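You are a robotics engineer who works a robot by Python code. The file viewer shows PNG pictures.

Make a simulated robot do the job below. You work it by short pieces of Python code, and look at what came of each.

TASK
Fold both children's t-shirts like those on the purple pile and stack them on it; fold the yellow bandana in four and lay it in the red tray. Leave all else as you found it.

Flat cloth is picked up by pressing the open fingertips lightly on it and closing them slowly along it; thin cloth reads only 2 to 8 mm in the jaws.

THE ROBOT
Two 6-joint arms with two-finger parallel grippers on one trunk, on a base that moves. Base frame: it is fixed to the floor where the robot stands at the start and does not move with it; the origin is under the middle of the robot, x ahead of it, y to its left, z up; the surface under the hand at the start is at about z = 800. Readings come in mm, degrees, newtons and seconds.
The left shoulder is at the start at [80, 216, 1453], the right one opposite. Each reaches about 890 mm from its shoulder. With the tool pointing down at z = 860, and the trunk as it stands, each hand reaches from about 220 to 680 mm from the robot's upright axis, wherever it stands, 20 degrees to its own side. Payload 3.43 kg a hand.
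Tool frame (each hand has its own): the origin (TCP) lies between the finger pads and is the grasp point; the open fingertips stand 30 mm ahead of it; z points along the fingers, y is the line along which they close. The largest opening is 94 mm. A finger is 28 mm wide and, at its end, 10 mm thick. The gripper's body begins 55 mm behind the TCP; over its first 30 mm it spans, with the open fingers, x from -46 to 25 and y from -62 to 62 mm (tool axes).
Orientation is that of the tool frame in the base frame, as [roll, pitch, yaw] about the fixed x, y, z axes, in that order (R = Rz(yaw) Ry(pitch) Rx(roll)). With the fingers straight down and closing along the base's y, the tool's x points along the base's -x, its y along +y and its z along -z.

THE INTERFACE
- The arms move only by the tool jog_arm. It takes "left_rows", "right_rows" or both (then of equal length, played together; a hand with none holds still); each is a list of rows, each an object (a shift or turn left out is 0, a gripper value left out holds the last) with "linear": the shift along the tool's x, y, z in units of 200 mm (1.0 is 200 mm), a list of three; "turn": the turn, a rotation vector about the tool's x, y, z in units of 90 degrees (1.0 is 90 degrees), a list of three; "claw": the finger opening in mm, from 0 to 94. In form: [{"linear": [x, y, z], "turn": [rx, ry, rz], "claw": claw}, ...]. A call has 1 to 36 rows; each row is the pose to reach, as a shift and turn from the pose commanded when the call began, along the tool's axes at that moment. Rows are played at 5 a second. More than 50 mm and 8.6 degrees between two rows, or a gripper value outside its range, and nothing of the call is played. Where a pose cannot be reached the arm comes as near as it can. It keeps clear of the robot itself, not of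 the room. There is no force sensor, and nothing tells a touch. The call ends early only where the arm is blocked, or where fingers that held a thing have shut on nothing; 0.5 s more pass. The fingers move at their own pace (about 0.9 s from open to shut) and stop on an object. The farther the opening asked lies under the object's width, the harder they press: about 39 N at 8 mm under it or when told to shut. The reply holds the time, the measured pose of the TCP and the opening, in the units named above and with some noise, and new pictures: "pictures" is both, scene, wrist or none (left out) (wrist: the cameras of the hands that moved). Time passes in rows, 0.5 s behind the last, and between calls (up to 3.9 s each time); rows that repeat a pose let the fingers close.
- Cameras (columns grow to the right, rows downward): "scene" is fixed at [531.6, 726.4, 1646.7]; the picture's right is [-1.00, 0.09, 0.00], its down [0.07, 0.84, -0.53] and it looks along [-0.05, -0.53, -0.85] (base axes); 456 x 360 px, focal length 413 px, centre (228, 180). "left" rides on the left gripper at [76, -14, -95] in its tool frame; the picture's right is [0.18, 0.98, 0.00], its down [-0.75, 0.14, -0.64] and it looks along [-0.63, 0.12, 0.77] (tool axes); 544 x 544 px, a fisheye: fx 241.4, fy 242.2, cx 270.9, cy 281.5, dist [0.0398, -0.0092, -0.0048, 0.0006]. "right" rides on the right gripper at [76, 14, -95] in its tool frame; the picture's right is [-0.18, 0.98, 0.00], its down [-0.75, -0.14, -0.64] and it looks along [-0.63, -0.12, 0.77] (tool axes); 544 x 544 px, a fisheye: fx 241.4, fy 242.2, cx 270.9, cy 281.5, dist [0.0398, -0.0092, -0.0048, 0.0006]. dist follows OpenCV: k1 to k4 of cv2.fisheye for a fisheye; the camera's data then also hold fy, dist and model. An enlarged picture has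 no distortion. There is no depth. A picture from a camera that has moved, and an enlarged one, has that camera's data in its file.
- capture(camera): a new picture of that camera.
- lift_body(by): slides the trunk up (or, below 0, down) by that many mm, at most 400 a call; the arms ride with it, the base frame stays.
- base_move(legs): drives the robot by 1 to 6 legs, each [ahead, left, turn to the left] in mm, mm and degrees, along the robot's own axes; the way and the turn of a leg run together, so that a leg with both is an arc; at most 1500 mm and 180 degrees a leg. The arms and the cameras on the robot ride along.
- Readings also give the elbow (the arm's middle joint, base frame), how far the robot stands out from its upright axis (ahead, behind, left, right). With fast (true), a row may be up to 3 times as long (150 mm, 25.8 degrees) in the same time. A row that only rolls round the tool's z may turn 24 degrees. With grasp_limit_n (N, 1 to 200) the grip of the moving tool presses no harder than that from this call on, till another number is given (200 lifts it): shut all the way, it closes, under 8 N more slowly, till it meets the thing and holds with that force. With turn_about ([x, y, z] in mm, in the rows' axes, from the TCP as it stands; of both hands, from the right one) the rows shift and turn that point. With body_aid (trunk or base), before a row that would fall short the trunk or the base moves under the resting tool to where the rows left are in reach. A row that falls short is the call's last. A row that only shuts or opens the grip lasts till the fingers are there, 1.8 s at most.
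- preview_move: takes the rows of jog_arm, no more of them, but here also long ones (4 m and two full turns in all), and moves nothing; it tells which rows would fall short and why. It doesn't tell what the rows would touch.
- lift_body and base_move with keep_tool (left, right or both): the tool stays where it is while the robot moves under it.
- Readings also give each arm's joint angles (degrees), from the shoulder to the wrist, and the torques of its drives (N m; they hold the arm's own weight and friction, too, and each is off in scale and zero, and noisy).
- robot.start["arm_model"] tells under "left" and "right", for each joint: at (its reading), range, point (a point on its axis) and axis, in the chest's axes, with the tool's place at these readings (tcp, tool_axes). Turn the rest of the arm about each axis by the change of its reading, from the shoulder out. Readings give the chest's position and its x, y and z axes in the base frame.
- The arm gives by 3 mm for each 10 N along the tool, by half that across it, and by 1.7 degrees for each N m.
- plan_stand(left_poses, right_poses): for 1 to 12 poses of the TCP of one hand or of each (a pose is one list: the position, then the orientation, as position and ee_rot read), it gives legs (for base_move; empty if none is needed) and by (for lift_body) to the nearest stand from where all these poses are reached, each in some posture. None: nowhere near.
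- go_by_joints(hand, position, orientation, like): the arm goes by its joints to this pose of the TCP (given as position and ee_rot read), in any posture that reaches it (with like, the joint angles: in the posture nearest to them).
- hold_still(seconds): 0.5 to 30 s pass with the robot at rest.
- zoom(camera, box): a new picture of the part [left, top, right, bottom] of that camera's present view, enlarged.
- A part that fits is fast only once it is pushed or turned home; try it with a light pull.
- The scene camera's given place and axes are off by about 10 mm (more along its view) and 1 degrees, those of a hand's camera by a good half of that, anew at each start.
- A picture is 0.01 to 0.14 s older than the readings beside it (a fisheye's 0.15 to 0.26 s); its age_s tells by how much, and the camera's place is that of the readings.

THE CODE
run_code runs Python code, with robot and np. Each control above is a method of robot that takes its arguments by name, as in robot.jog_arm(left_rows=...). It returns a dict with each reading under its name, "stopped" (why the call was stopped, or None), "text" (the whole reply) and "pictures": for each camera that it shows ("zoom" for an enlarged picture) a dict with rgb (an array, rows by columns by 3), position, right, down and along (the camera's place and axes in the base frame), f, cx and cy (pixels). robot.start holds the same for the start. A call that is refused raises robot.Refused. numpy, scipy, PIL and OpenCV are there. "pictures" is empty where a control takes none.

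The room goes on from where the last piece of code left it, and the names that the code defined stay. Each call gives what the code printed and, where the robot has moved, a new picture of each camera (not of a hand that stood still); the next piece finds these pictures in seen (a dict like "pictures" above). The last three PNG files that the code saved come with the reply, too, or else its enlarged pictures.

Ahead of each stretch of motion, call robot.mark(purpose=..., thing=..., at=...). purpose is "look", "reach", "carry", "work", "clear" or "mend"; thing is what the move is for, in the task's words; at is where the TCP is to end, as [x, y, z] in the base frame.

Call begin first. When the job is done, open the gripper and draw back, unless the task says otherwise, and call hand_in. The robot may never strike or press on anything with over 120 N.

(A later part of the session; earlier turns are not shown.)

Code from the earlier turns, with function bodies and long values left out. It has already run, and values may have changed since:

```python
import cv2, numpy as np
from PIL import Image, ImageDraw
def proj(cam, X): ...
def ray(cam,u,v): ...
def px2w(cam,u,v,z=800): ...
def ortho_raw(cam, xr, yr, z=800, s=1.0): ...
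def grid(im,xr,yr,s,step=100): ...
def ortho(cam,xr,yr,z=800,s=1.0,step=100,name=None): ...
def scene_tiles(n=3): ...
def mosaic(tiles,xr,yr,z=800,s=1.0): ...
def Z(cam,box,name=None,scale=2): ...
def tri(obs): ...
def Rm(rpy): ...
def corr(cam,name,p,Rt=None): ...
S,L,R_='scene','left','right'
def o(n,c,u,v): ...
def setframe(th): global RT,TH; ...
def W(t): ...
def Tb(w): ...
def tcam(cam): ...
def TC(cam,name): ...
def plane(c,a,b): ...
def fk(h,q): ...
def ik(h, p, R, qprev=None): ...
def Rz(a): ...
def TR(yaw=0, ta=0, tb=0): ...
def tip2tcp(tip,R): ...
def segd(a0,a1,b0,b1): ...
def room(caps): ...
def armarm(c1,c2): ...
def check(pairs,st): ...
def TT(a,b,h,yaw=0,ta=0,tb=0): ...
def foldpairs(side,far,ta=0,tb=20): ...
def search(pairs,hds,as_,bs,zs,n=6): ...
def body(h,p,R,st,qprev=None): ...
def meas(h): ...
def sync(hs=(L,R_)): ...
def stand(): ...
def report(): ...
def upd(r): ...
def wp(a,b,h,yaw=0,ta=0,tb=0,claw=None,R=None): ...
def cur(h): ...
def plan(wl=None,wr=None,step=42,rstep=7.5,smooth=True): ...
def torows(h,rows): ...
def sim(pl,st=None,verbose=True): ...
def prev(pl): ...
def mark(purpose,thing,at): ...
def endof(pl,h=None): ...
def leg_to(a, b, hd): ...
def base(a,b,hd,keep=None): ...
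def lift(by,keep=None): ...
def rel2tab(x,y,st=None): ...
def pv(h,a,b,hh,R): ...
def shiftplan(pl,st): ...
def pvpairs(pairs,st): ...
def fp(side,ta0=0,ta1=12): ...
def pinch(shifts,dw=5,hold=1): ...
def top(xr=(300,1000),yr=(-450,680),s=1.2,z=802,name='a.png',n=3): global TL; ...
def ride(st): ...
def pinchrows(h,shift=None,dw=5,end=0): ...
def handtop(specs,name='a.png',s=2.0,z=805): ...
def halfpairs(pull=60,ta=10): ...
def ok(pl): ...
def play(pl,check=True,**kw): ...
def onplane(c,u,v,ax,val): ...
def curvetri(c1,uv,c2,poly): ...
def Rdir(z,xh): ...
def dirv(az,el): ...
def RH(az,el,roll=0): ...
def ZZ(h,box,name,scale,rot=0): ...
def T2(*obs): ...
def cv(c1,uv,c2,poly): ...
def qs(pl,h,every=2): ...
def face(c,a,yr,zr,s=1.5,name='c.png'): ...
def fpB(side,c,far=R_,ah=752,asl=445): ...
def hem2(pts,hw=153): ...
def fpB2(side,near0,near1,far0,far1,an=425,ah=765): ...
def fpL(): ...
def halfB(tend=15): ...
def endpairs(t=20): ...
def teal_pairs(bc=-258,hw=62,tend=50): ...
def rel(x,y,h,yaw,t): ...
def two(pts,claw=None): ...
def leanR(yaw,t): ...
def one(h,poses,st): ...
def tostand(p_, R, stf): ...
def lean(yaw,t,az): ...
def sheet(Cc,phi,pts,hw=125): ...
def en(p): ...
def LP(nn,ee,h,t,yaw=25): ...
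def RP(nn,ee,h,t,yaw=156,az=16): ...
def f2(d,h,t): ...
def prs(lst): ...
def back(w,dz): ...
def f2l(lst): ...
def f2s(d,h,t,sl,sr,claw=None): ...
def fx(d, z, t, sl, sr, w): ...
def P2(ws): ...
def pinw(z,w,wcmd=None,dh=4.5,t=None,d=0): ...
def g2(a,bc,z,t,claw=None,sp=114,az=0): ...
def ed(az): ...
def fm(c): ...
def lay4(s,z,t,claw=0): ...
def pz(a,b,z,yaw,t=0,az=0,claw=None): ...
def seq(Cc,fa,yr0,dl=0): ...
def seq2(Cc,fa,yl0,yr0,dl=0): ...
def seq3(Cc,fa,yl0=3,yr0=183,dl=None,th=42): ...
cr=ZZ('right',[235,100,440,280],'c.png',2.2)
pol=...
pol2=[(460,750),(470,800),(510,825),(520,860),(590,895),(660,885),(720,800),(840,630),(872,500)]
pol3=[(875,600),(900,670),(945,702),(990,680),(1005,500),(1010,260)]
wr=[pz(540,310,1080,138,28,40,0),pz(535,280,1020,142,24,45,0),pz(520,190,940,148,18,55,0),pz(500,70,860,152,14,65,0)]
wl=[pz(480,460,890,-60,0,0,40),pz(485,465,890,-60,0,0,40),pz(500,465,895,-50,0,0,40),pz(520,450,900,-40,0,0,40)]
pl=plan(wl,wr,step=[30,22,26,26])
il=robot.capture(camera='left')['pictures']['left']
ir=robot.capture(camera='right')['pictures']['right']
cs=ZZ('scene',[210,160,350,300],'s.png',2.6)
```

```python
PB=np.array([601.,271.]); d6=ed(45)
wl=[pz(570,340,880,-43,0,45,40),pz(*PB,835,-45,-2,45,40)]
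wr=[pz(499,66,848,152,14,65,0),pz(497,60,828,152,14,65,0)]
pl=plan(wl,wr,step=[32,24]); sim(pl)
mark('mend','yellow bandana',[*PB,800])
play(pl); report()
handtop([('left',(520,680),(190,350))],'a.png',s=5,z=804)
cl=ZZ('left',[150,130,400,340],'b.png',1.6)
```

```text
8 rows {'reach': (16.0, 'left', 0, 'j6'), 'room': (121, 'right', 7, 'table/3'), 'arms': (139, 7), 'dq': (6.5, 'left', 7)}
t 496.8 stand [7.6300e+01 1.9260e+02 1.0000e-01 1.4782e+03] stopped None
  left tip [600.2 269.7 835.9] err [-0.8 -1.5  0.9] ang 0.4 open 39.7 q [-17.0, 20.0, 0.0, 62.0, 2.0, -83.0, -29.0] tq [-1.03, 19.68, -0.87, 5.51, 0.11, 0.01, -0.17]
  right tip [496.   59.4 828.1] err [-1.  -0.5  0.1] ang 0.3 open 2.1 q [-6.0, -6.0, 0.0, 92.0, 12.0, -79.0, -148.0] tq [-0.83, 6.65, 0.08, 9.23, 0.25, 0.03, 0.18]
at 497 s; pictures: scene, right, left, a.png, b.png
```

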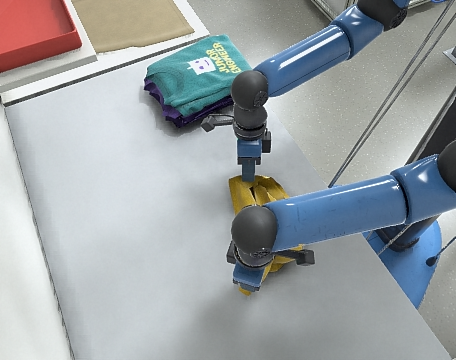

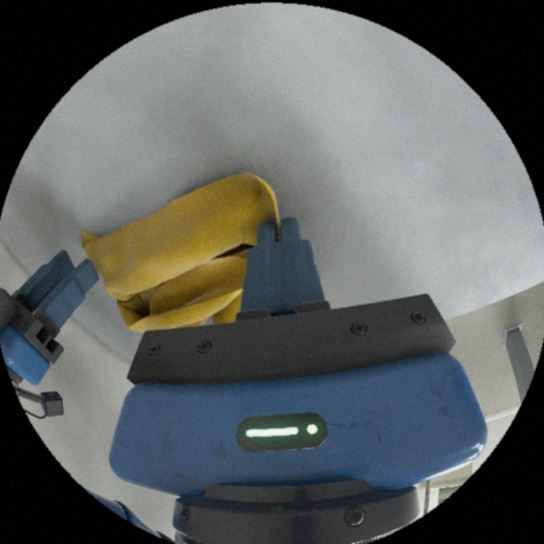

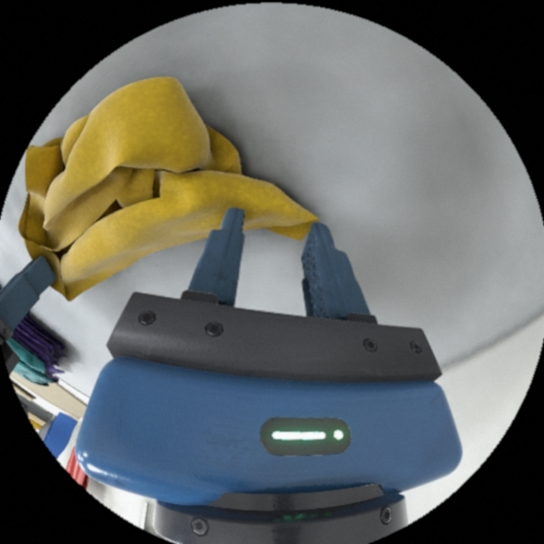

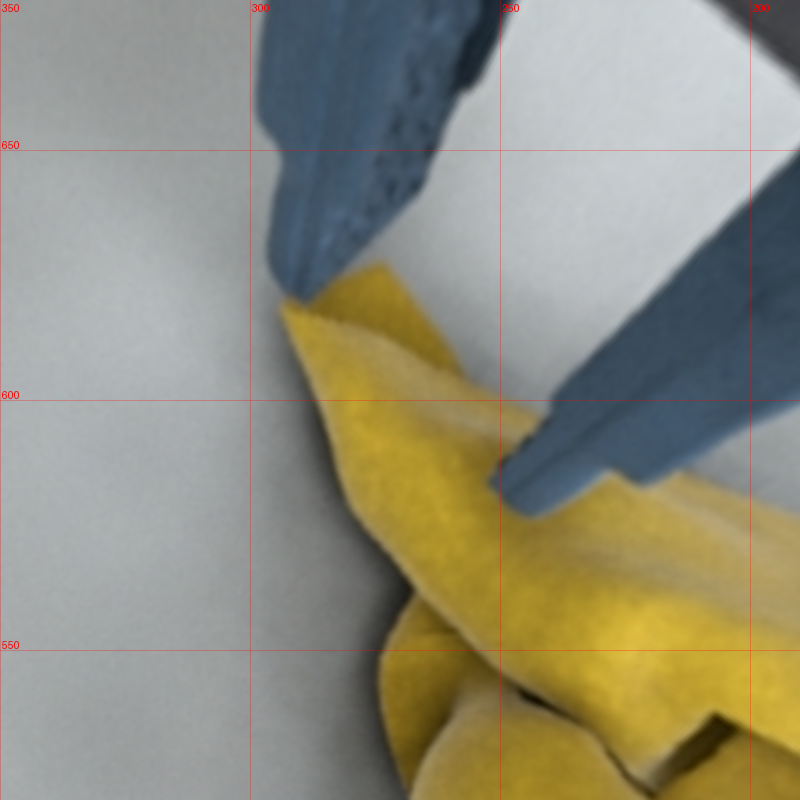

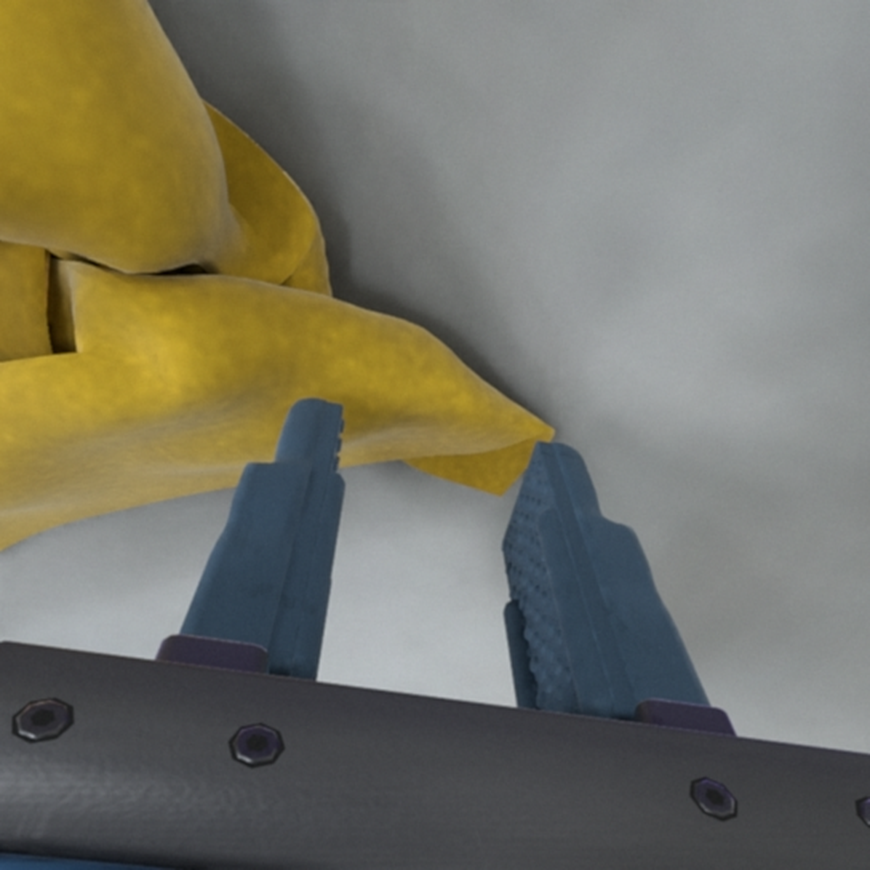

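```python
PB=np.array([599.,269.])
wl=[pz(*PB,810,-45,-1.5,45,40),pz(*PB,796.8,-45,-1.5,45,40)]
pl=plan(wl,None,step=[14,6]); sim(pl)
play(pl); report()
pinch({L:np.r_[-d6,0]}); report()
cl=ZZ('left',[170,130,400,340],'b.png',1.5)
```

```text
5 rows {'reach': (24.1, 'right', 4, 'j7'), 'room': (95, 'left', 4, 'table/3'), 'arms': (136, 1), 'dq': (2.8, 'left', 1)}
t 498.1 stand [7.4400e+01 1.9250e+02 1.0000e-01 1.4784e+03] stopped None
  left tip [599.  267.6 801.9] err [-0.1 -1.6  5.1] ang 0.4 open 39.7 q [-17.0, 22.0, 0.0, 52.0, 1.0, -75.0, -28.0] tq [-1.6, 14.26, -0.99, 2.42, 0.06, 1.0, -0.16]
  right tip [495.   59.5 828.6] err [-2.1 -0.5  0.6] ang 0.3 open 2.1 q [-6.0, -6.0, 0.0, 92.0, 12.0, -79.0, -148.0] tq [-0.76, 7.42, 0.05, 8.82, 0.3, 0.12, 0.16]
t 500.5 stand [7.5400e+01 1.9290e+02 1.0000e-01 1.4782e+03] stopped None
  left tip [588.6 255.4 802.1] err [ 2.2 -1.   5.3] ang 0.4 open 0.0 q [-19.0, 21.0, 0.0, 55.0, 1.0, -76.0, -26.0] tq [-2.34, 11.39, -1.05, 2.0, 0.36, -0.04, -0.13]
  right tip [495.5  59.2 828.5] err [-1.6 -0.8  0.5] ang 0.3 open 2.1 q [-6.0, -6.0, 0.0, 92.0, 12.0, -79.0, -148.0] tq [-0.61, 6.85, 0.04, 9.16, 0.32, 0.13, 0.15]
at 501 s; pictures: scene, left, b.png
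```

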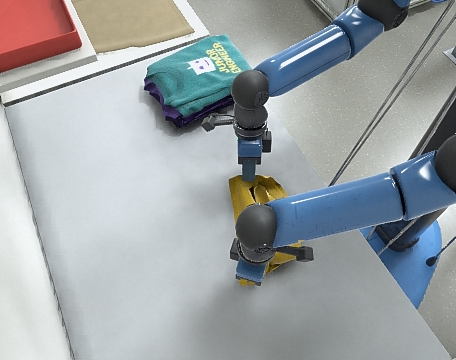

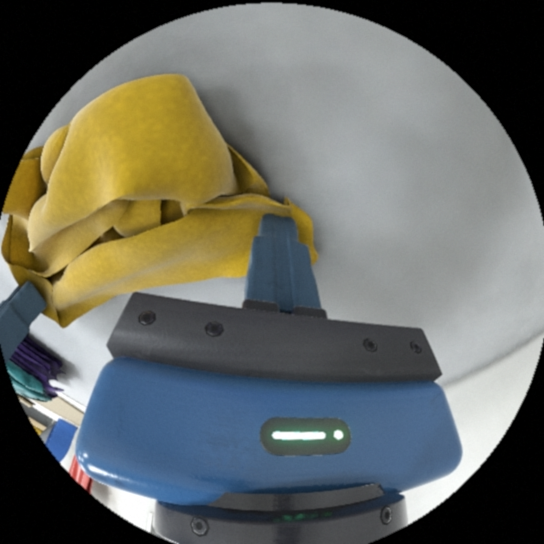

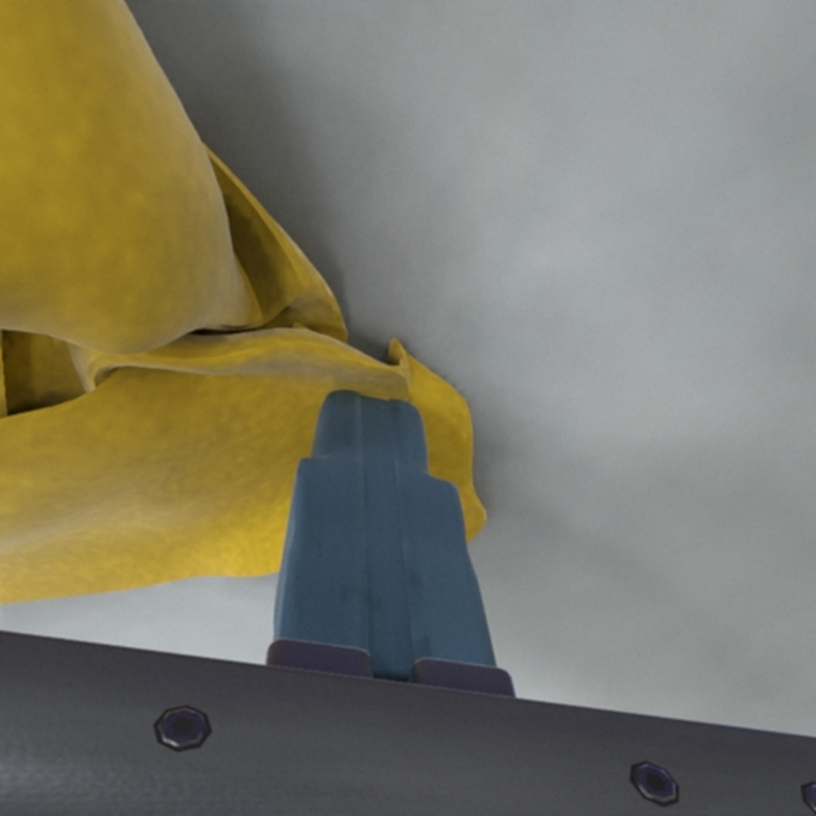

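```python
tip,R,w=cur(L)
wl_=[0,13,20,27,34,41,48,54]
rows=[(tip2tcp(tip+np.r_[d6*(a/2-2),2.5],R),R,float(b)) for a,b in zip(wl_,wl_[1:]+[54])]
rows[0]=(tip2tcp(tip+np.array([0,0,2.5]),R),R,13.)
t2=tip+np.r_[d6*25,0]
rows+=[(tip2tcp(t2+np.array([0,0,z]),R),R,54.) for z in(14,30)]
pl={L:rows}; sim(pl); play(pl); report()
handtop([('left',(520,680),(190,350))],'a.png',s=5,z=803)
cl=ZZ('left',[150,130,400,340],'b.png',1.6)
```

```text
10 rows {'reach': (24.0, 'right', 0, 'j7'), 'room': (97, 'left', 0, 'table/3'), 'arms': (120, 0), 'dq': (4.8, 'left', 9)}
t 503.2 stand [7.6800e+01 1.9250e+02 1.0000e-01 1.4782e+03] stopped None
  left tip [603.3 272.6 826.5] err [-0.7 -1.4 -0.3] ang 0.2 open 54.0 q [-16.0, 21.0, 0.0, 60.0, 1.0, -81.0, -29.0] tq [-1.49, 20.94, -1.0, 4.7, 0.01, 0.09, -0.13]
  right tip [496.2  58.9 828.2] err [-0.8 -1.1  0.2] ang 0.3 open 2.1 q [-6.0, -6.0, 0.0, 92.0, 12.0, -79.0, -148.0] tq [-0.35, 7.22, 0.18, 8.67, 0.35, 0.11, 0.12]
at 503 s; pictures: scene, left, a.png, b.png
```

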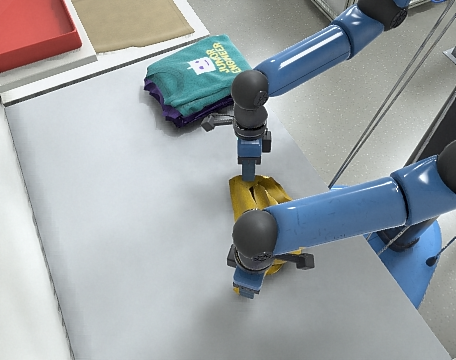

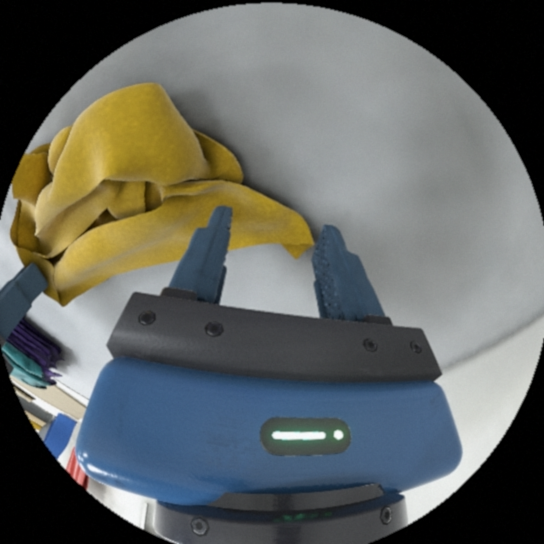

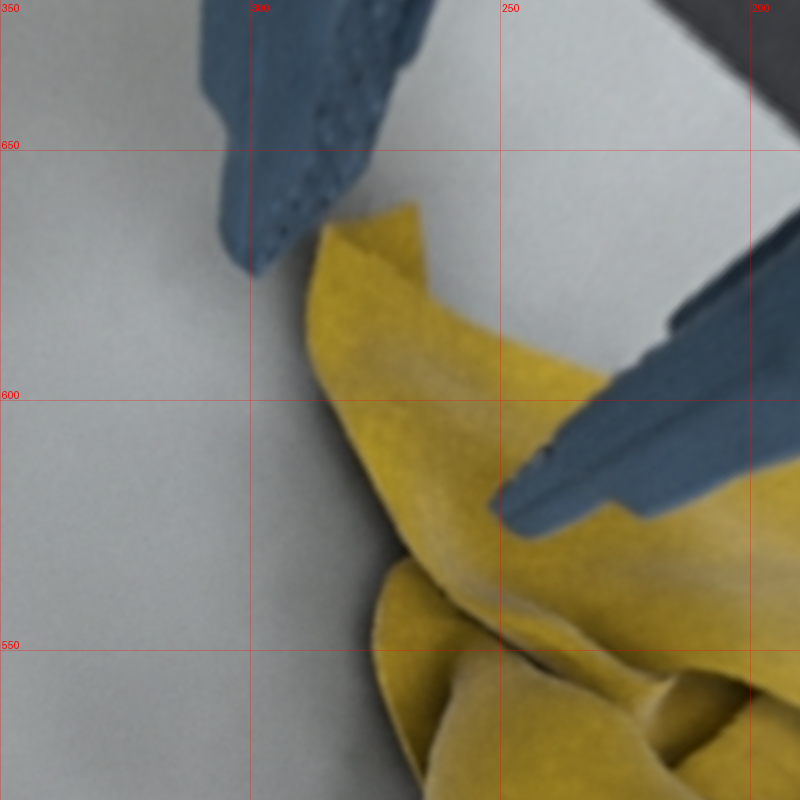

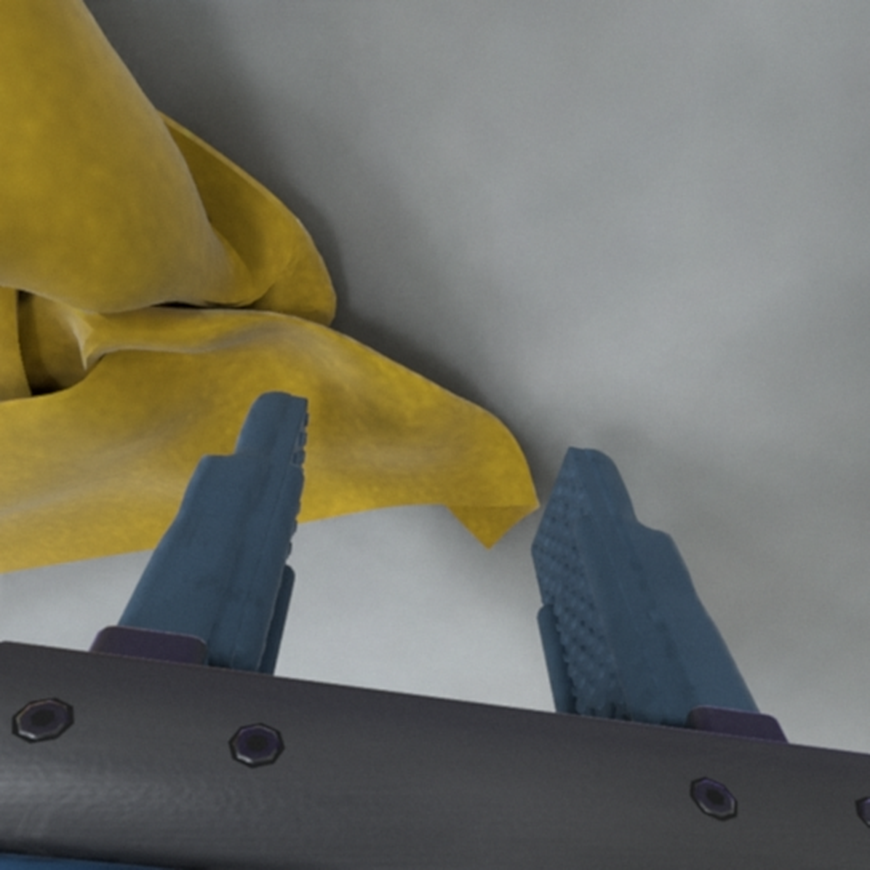

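```python
PB=np.array([605.,264.])
wl=[pz(*PB,826,42,0,0,46),pz(*PB,808,42,0,0,46),pz(*PB,797.5,42,0,0,46)]
pl=plan(wl,None,step=[20,12,6],rstep=8.4); sim(pl)
play(pl); report()
cl=ZZ('left',[150,130,400,340],'b.png',1.4)
pinch({L:None}); report()
cl=ZZ('left',[150,130,400,340],'c.png',1.4)
```

```text
15 rows {'reach': (24.1, 'right', 0, 'j7'), 'room': (95, 'left', 14, 'table/3'), 'arms': (95, 12), 'dq': (8.1, 'left', 5)}
t 506.6 stand [7.5200e+01 1.9240e+02 1.0000e-01 1.4783e+03] stopped None
  left tip [604.9 262.9 801.1] err [-0.  -1.1  3.6] ang 0.2 open 44.9 q [-18.0, 24.0, 0.0, 50.0, -0.0, -74.0, 60.0] tq [-1.43, 16.5, -1.22, 3.88, 0.05, 0.36, -0.14]
  right tip [495.4  59.  828.5] err [-1.8 -1.   0.5] ang 0.3 open 2.1 q [-6.0, -6.0, 0.0, 92.0, 12.0, -79.0, -148.0] tq [-0.59, 7.24, 0.01, 8.96, 0.27, 0.13, 0.18]
t 514.8 stand [7.5600e+01 1.9260e+02 1.0000e-01 1.4782e+03] stopped None
  left tip [605.7 262.  801.1] err [ 0.7 -2.1  3.6] ang 0.1 open 4.0 q [-18.0, 24.0, 0.0, 50.0, -0.0, -74.0, 60.0] tq [-1.03, 16.82, -0.79, 3.9, -0.23, 0.38, -0.17]
  right tip [495.8  59.4 828.4] err [-1.3 -0.7  0.4] ang 0.2 open 2.1 q [-6.0, -6.0, 0.0, 92.0, 12.0, -79.0, -148.0] tq [0.43, 6.78, -0.15, 8.68, 0.04, -0.07, 0.22]
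at 515 s; pictures: scene, left, b.png, c.png
```

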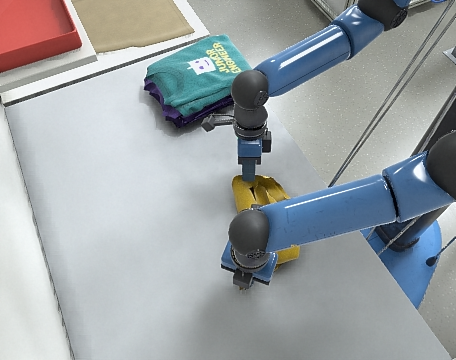

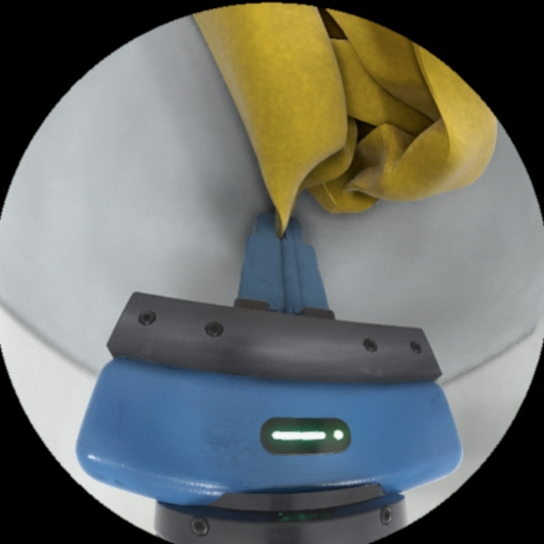

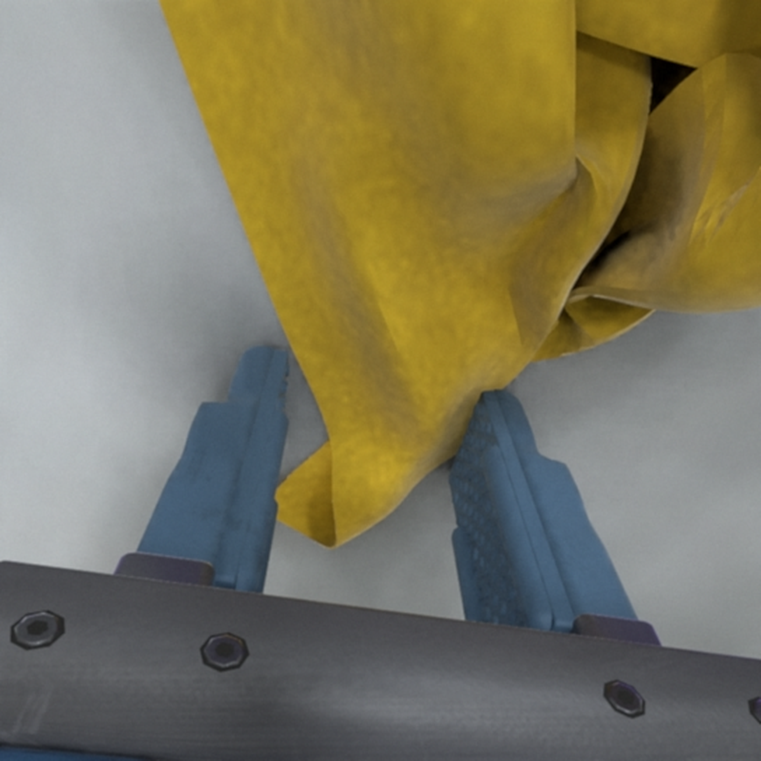

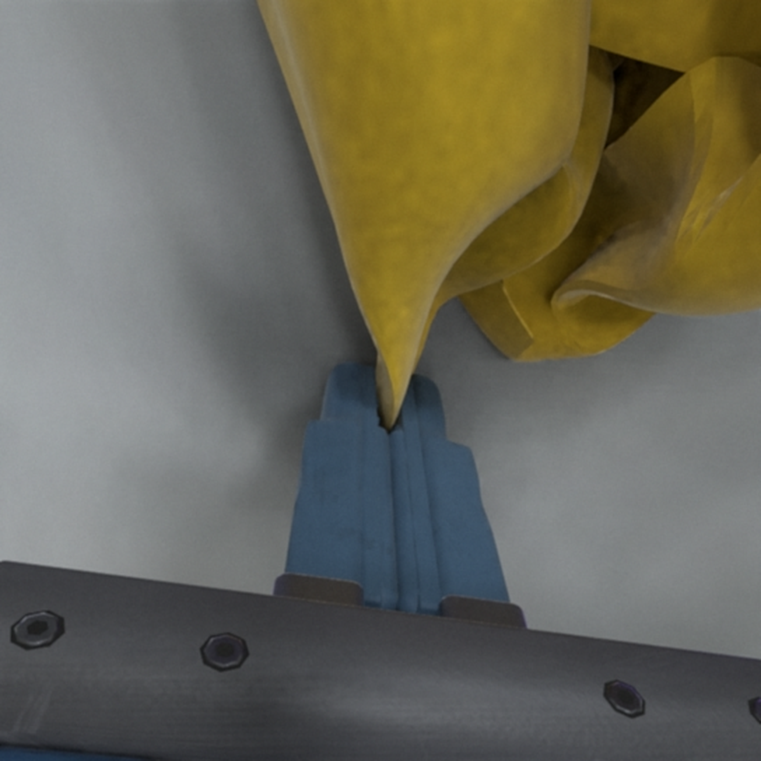

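```python
wr=[pz(497,58,832,152,14,65,44),pz(490,42,880,148,14,65,44),pz(470,10,915,130,14,60,44),pz(455,0,925,110,14,55,44),pz(450,0,930,100,14,50,44)]
wl=[pz(605,264,803,42,0,10,0),pz(603,262,825,42,2,10,0),pz(590,250,950,36,16,10,0),pz(605,245,1100,28,34,5,0),pz(645,255,1245,20,50,0,0)]
pl=plan(wl,wr,step=[1.6,18,30,34,32]); sim(pl); print([round(x[2]) for x in pl[R_]])
mark('mend','yellow bandana',endof(pl,L))
play(pl); report()
il=robot.capture(camera='left')['pictures']['left']; ir=robot.capture(camera='right')['pictures']['right']
Image.fromarray(np.hstack([il['rgb'],ir['rgb']])).resize((1632,816),Image.LANCZOS).save('h.png')
cs=ZZ('scene',[130,130,330,320],'s.png',2.6)
```

```text
22 rows {'reach': (14.2, 'left', 20, 'j6'), 'room': (96, 'left', 0, 'table/3'), 'arms': (96, 1), 'dq': (8.0, 'left', 8)}
[11, 22, 33, 44, 44, 44, 44, 44, 44, 44, 44, 44, 44, 44, 44, 44, 44, 44, 44, 44, 44, 44]
t 519.9 stand [7.6900e+01 1.9260e+02 1.0000e-01 1.4782e+03] stopped None
  left tip [ 644.6  253.5 1245.5] err [-0.4 -1.4  0.5] ang 0.1 open 3.6 q [-27.0, 18.0, 0.0, 131.0, -20.0, -101.0, 34.0] tq [-1.96, 16.59, -1.26, 4.2, -0.19, 1.63, -0.12]
  right tip [449.1  -1.3 929.9] err [-0.8 -1.3 -0.1] ang 0.4 open 44.1 q [5.0, -15.0, 0.0, 119.0, 11.0, -96.0, -103.0] tq [-1.15, 4.85, 0.26, 9.45, 0.28, 0.09, 0.24]
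at 523 s; pictures: scene, right, left, h.png, s.png
```

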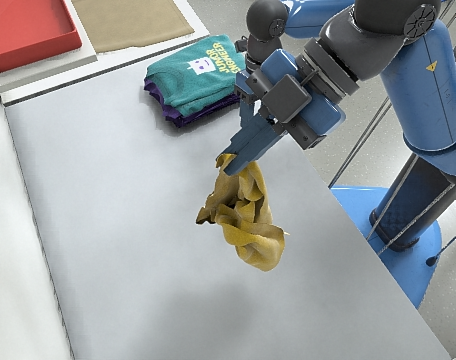

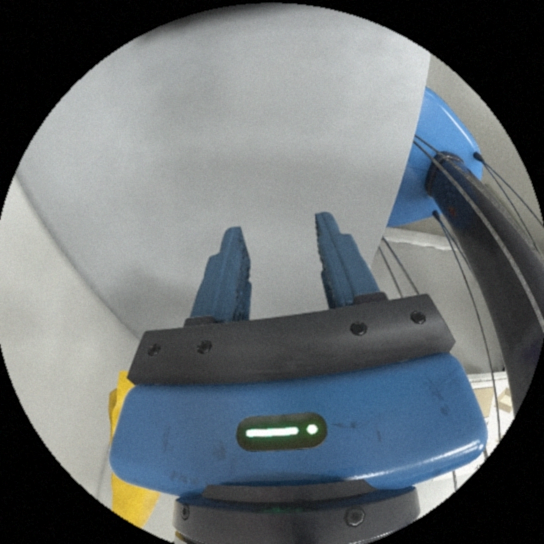

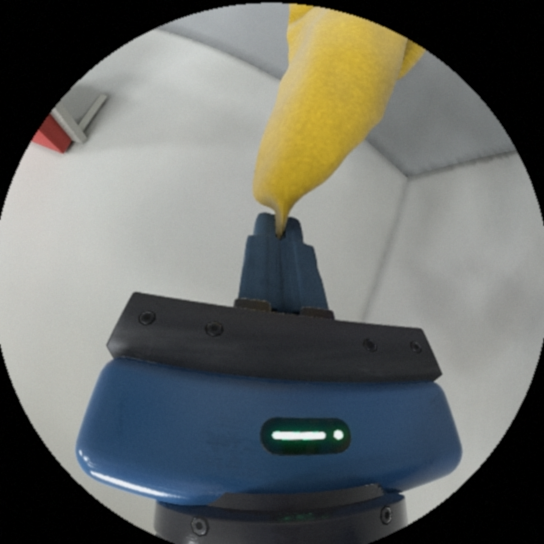

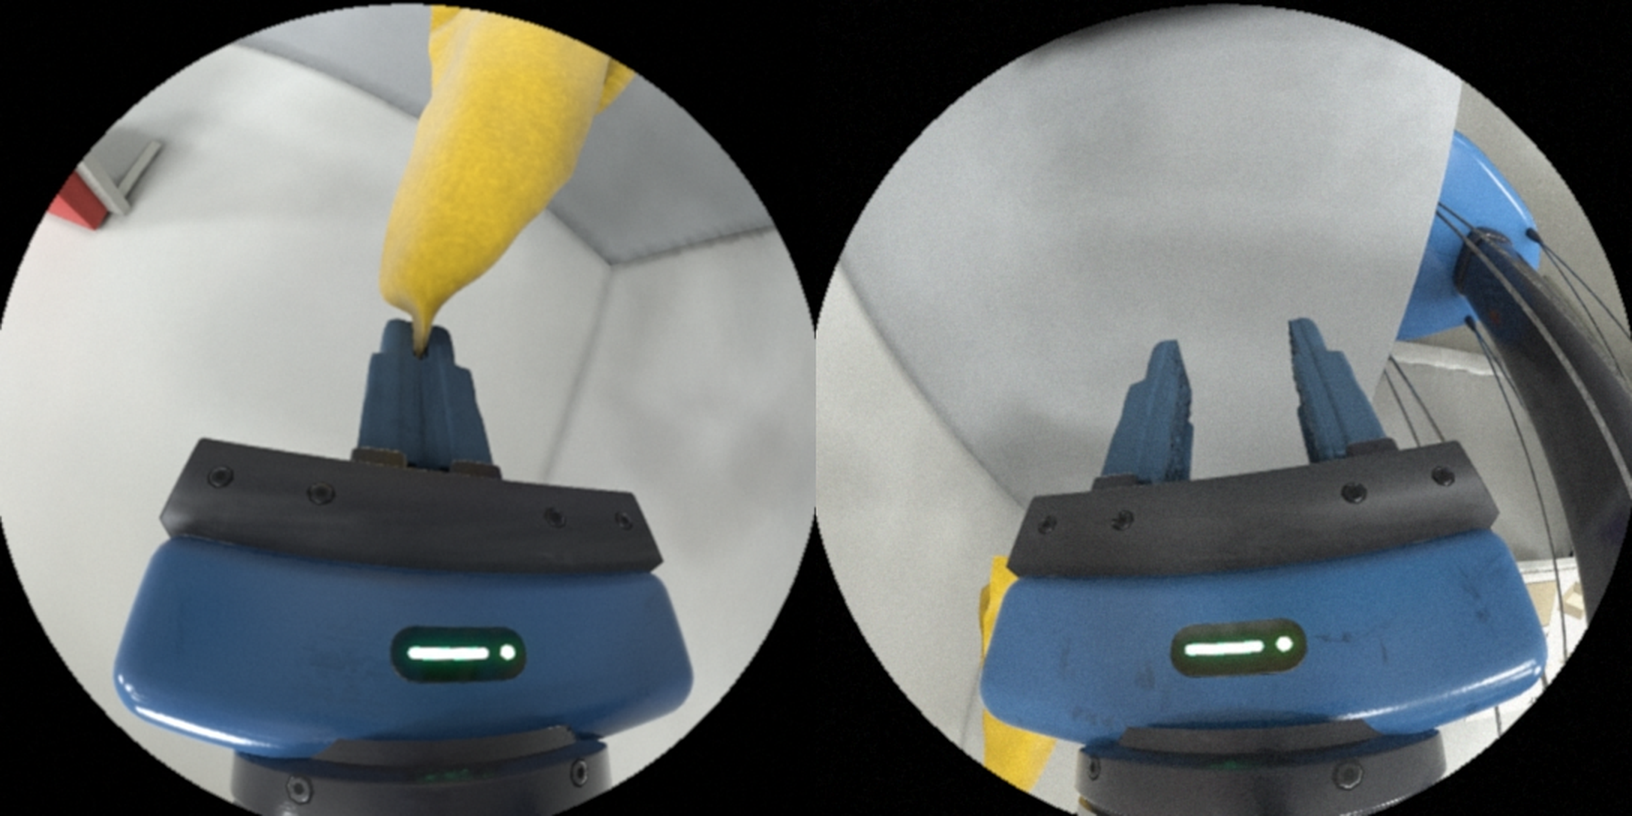

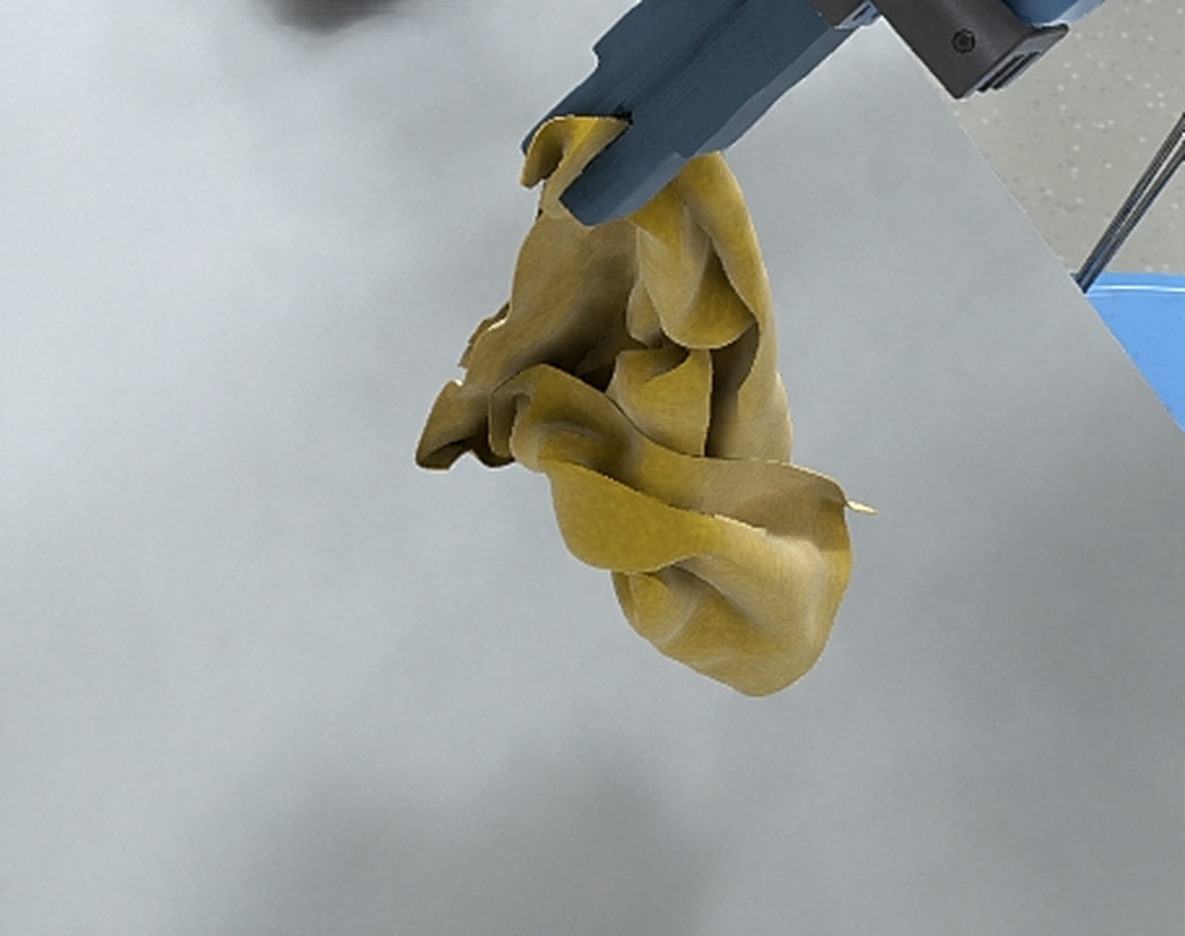

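```python
cs=ZZ('scene',[185,160,295,280],'s.png',3.0)
cs2=ZZ('scene',[190,185,250,245],'t.png',2.6)
cl=ZZ('left',[240,0,450,220],'b.png',1.5)
```

```text
at 523 s; pictures: s.png, t.png, b.png
```

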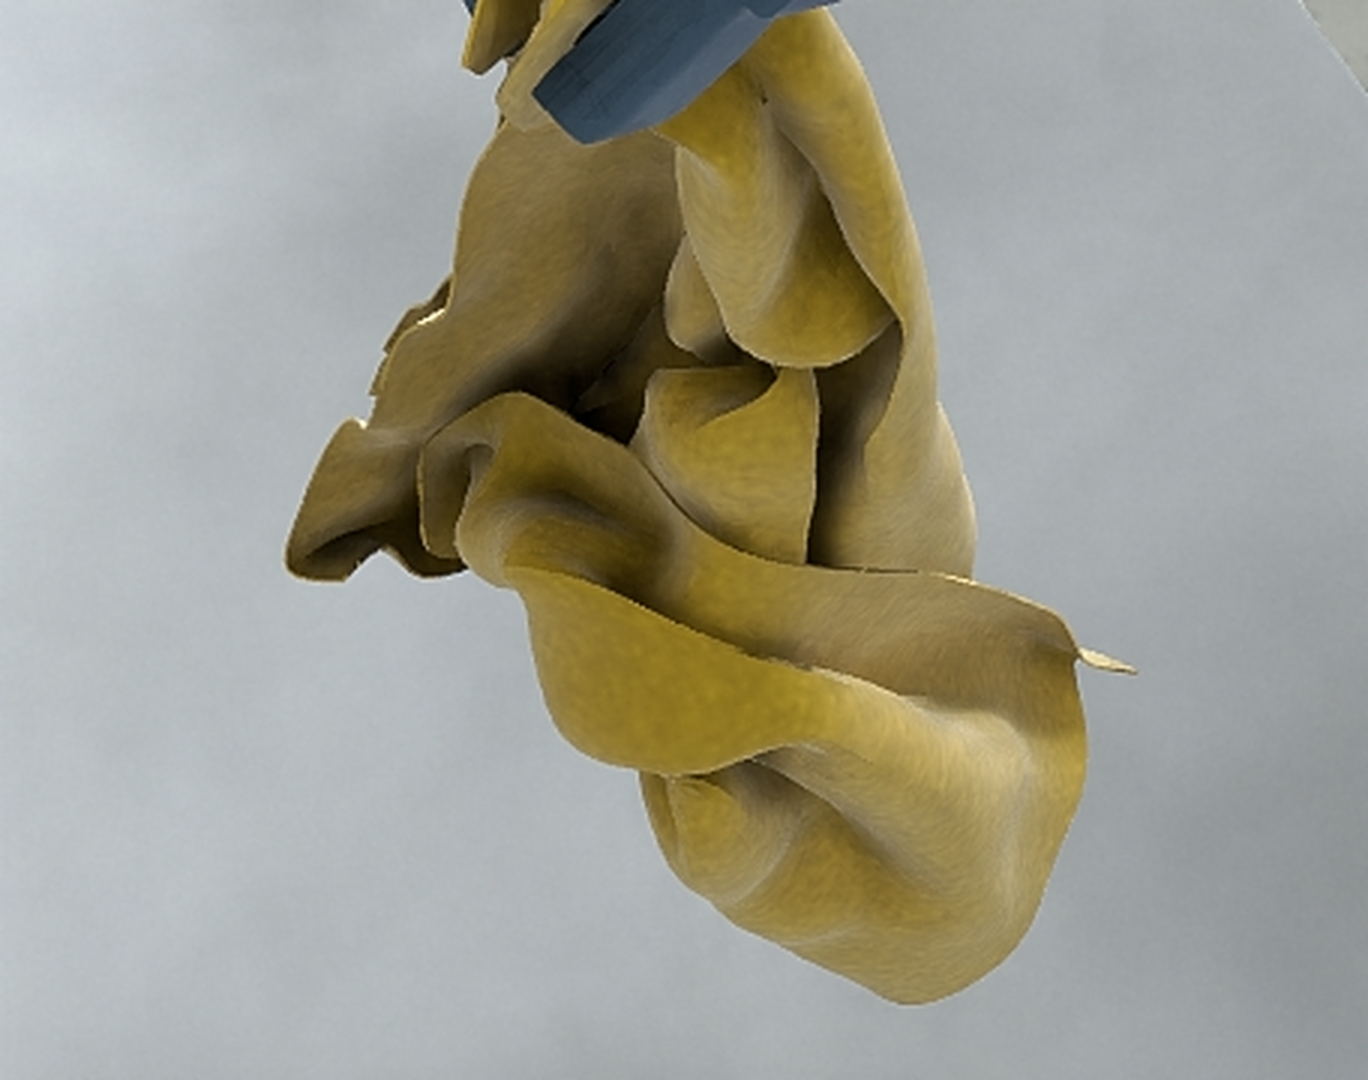

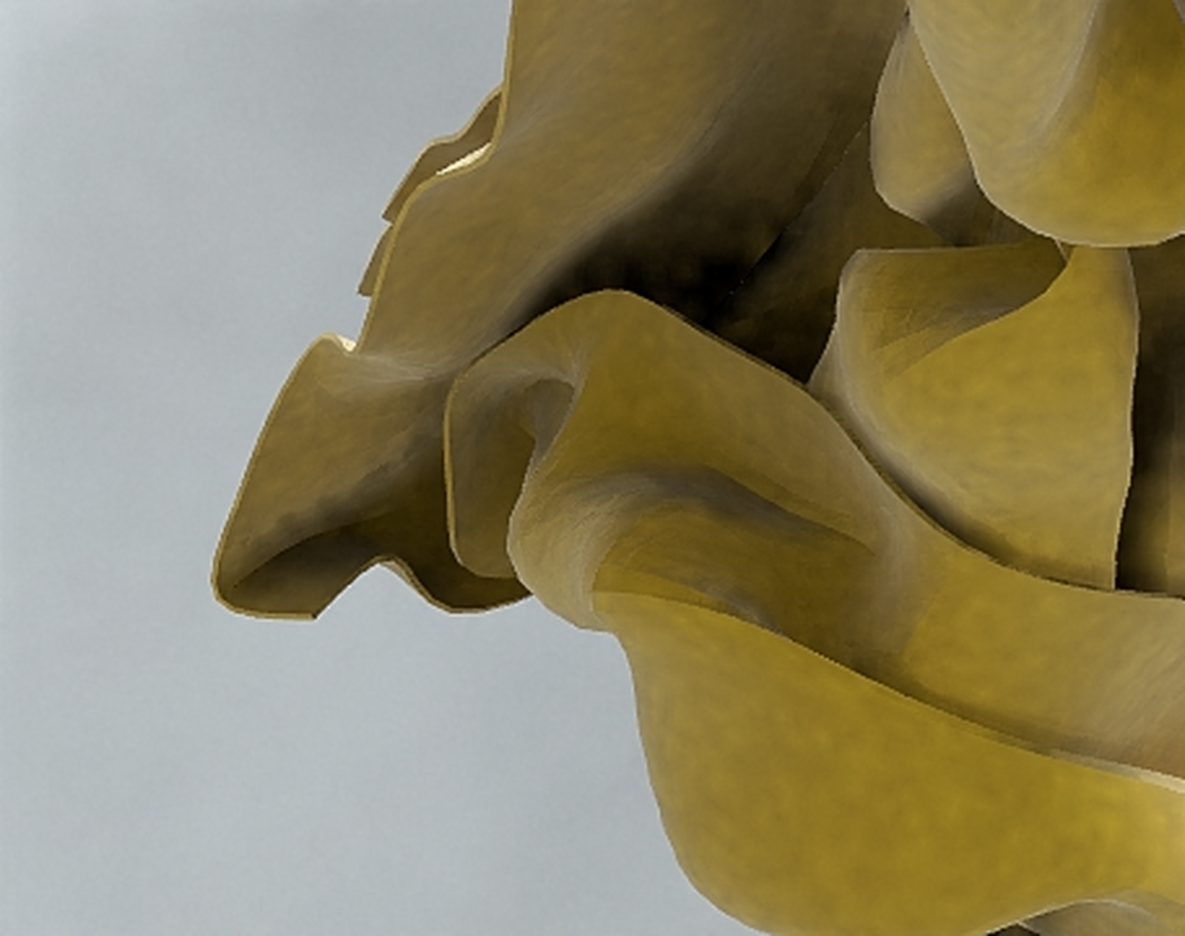

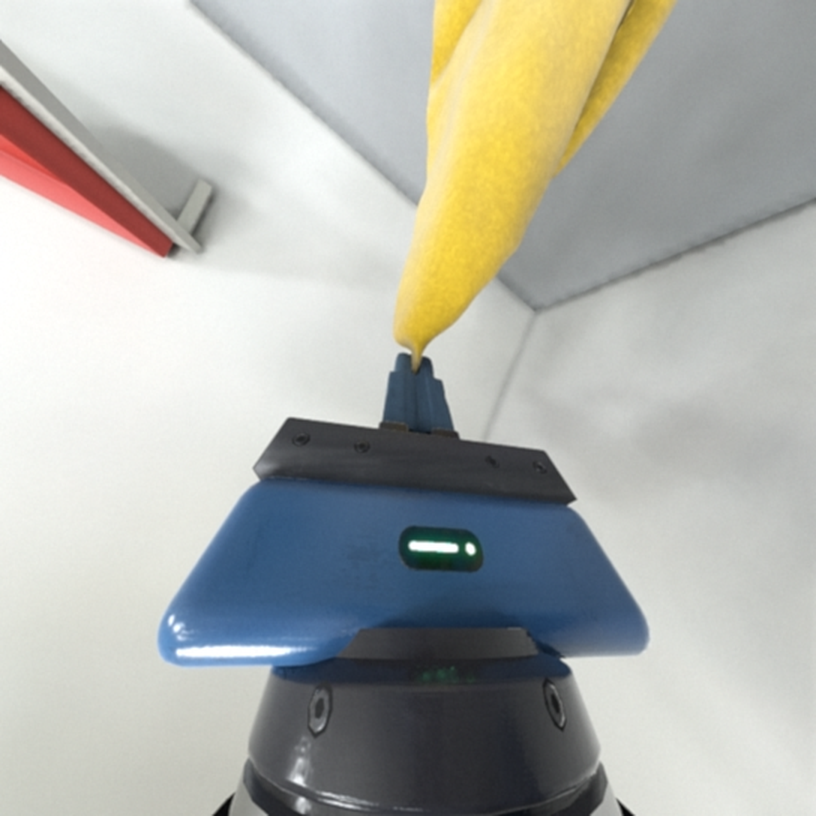

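```python
def row(w): return (tip2tcp(w[0],w[1]),w[1],float(w[2]))
hi=pz(645,255,1262,20,52,0,0); lo=pz(630,255,1135,20,38,0,0)
pl={L:[row(x) for x in(lo,hi,lo,hi,hi)]}
sim(pl); print(ok(pl))
mark('mend','yellow bandana',hi[0])
play(pl,fast=True); report()
r=robot.hold_still(seconds=0.8); upd(r)
cs=ZZ('scene',[150,130,330,320],'s.png',2.8)
```

```text
5 rows {'reach': (13.8, 'left', 1, 'j6'), 'room': (174, 'left', 4, 'left wall/0'), 'arms': (215, 0), 'dq': (9.7, 'left', 3)}
True
t 524.7 stand [7.6700e+01 1.9230e+02 1.0000e-01 1.4782e+03] stopped None
  left tip [ 644.5  252.6 1262. ] err [-0.4 -2.5  0. ] ang 0.2 open 3.6 q [-27.0, 19.0, 0.0, 132.0, -22.0, -101.0, 33.0] tq [-1.47, 17.04, -1.43, 3.88, -0.19, 1.59, -0.13]
  right tip [449.2  -1.5 930.2] err [-0.6 -1.5  0.2] ang 0.4 open 44.1 q [5.0, -15.0, 0.0, 119.0, 11.0, -96.0, -103.0] tq [-0.64, 4.56, 0.2, 9.08, 0.36, 0.15, 0.15]
at 527 s; pictures: scene, left, s.png
```

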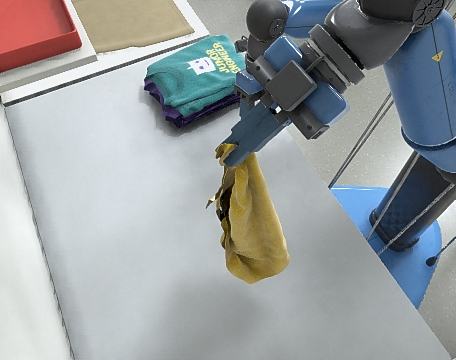

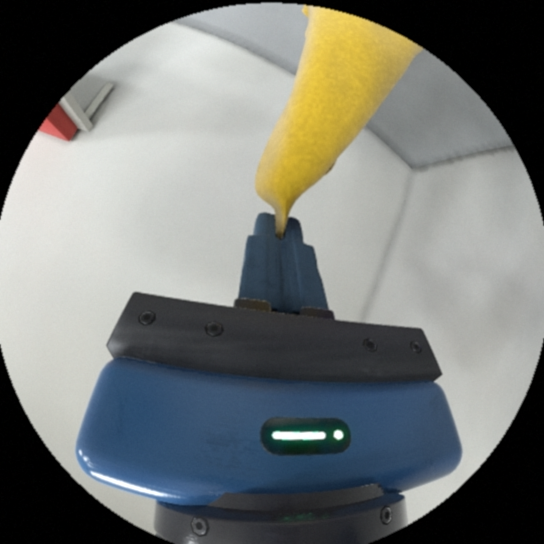

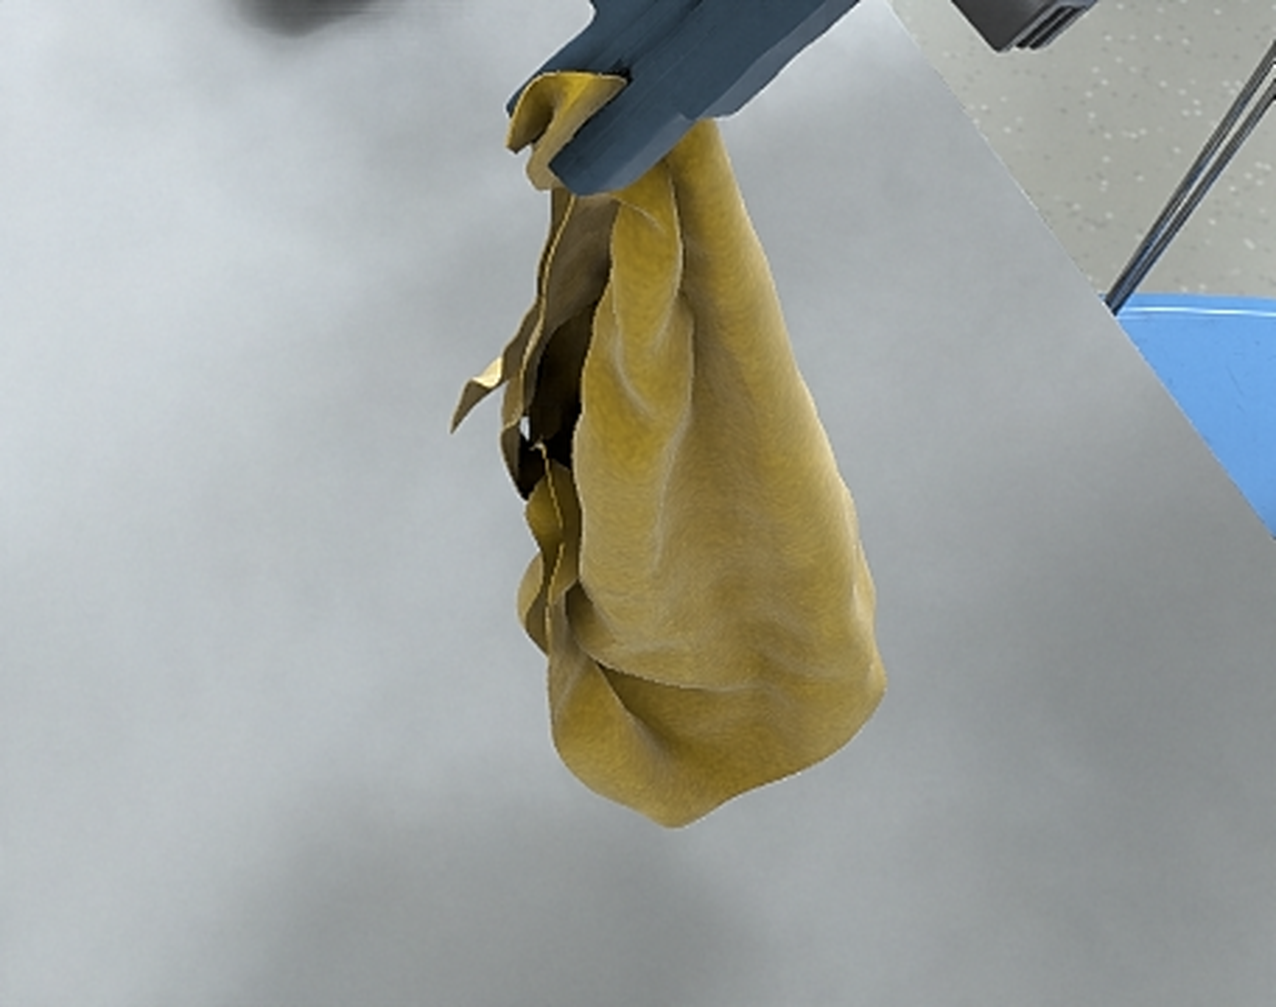

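```python
cs2=ZZ('scene',[198,180,250,250],'t.png',3.0)
ir=robot.capture(camera='right')['pictures']['right']; Image.fromarray(ir['rgb']).resize((816,816)).save('h.png')
for t,az,yaw,p in((70,50,100,(520,70,960)),(60,55,55,(520,70,960)),(70,55,55,(530,80,960)),(70,55,145,(530,80,960))):
    w=pz(*p,yaw,t,az); print(t,az,yaw,one(R_,[(tip2tcp(w[0],w[1]),w[1])],stand()),np.round(body(R_,tip2tcp(w[0],w[1]),w[1],stand())[0]))
```

```text
70 50 100 (np.float64(31.3), 156, 'table/3') [  19.  -18.    0.  100.   72.  -68. -141.]
60 55 55 (np.float64(41.2), 180, 'table/3') [ 17. -15.   0. 104.  59. -74. -81.]
70 55 55 (np.float64(43.9), 156, 'table/3') [ 18. -14.   0.  97.  71. -71. -91.]
70 55 145 (np.float64(-6.9), 156, 'table/3') [ 18. -14.   0.  97.  71. -71. 179.]
at 528 s; pictures: t.png, h.png
```

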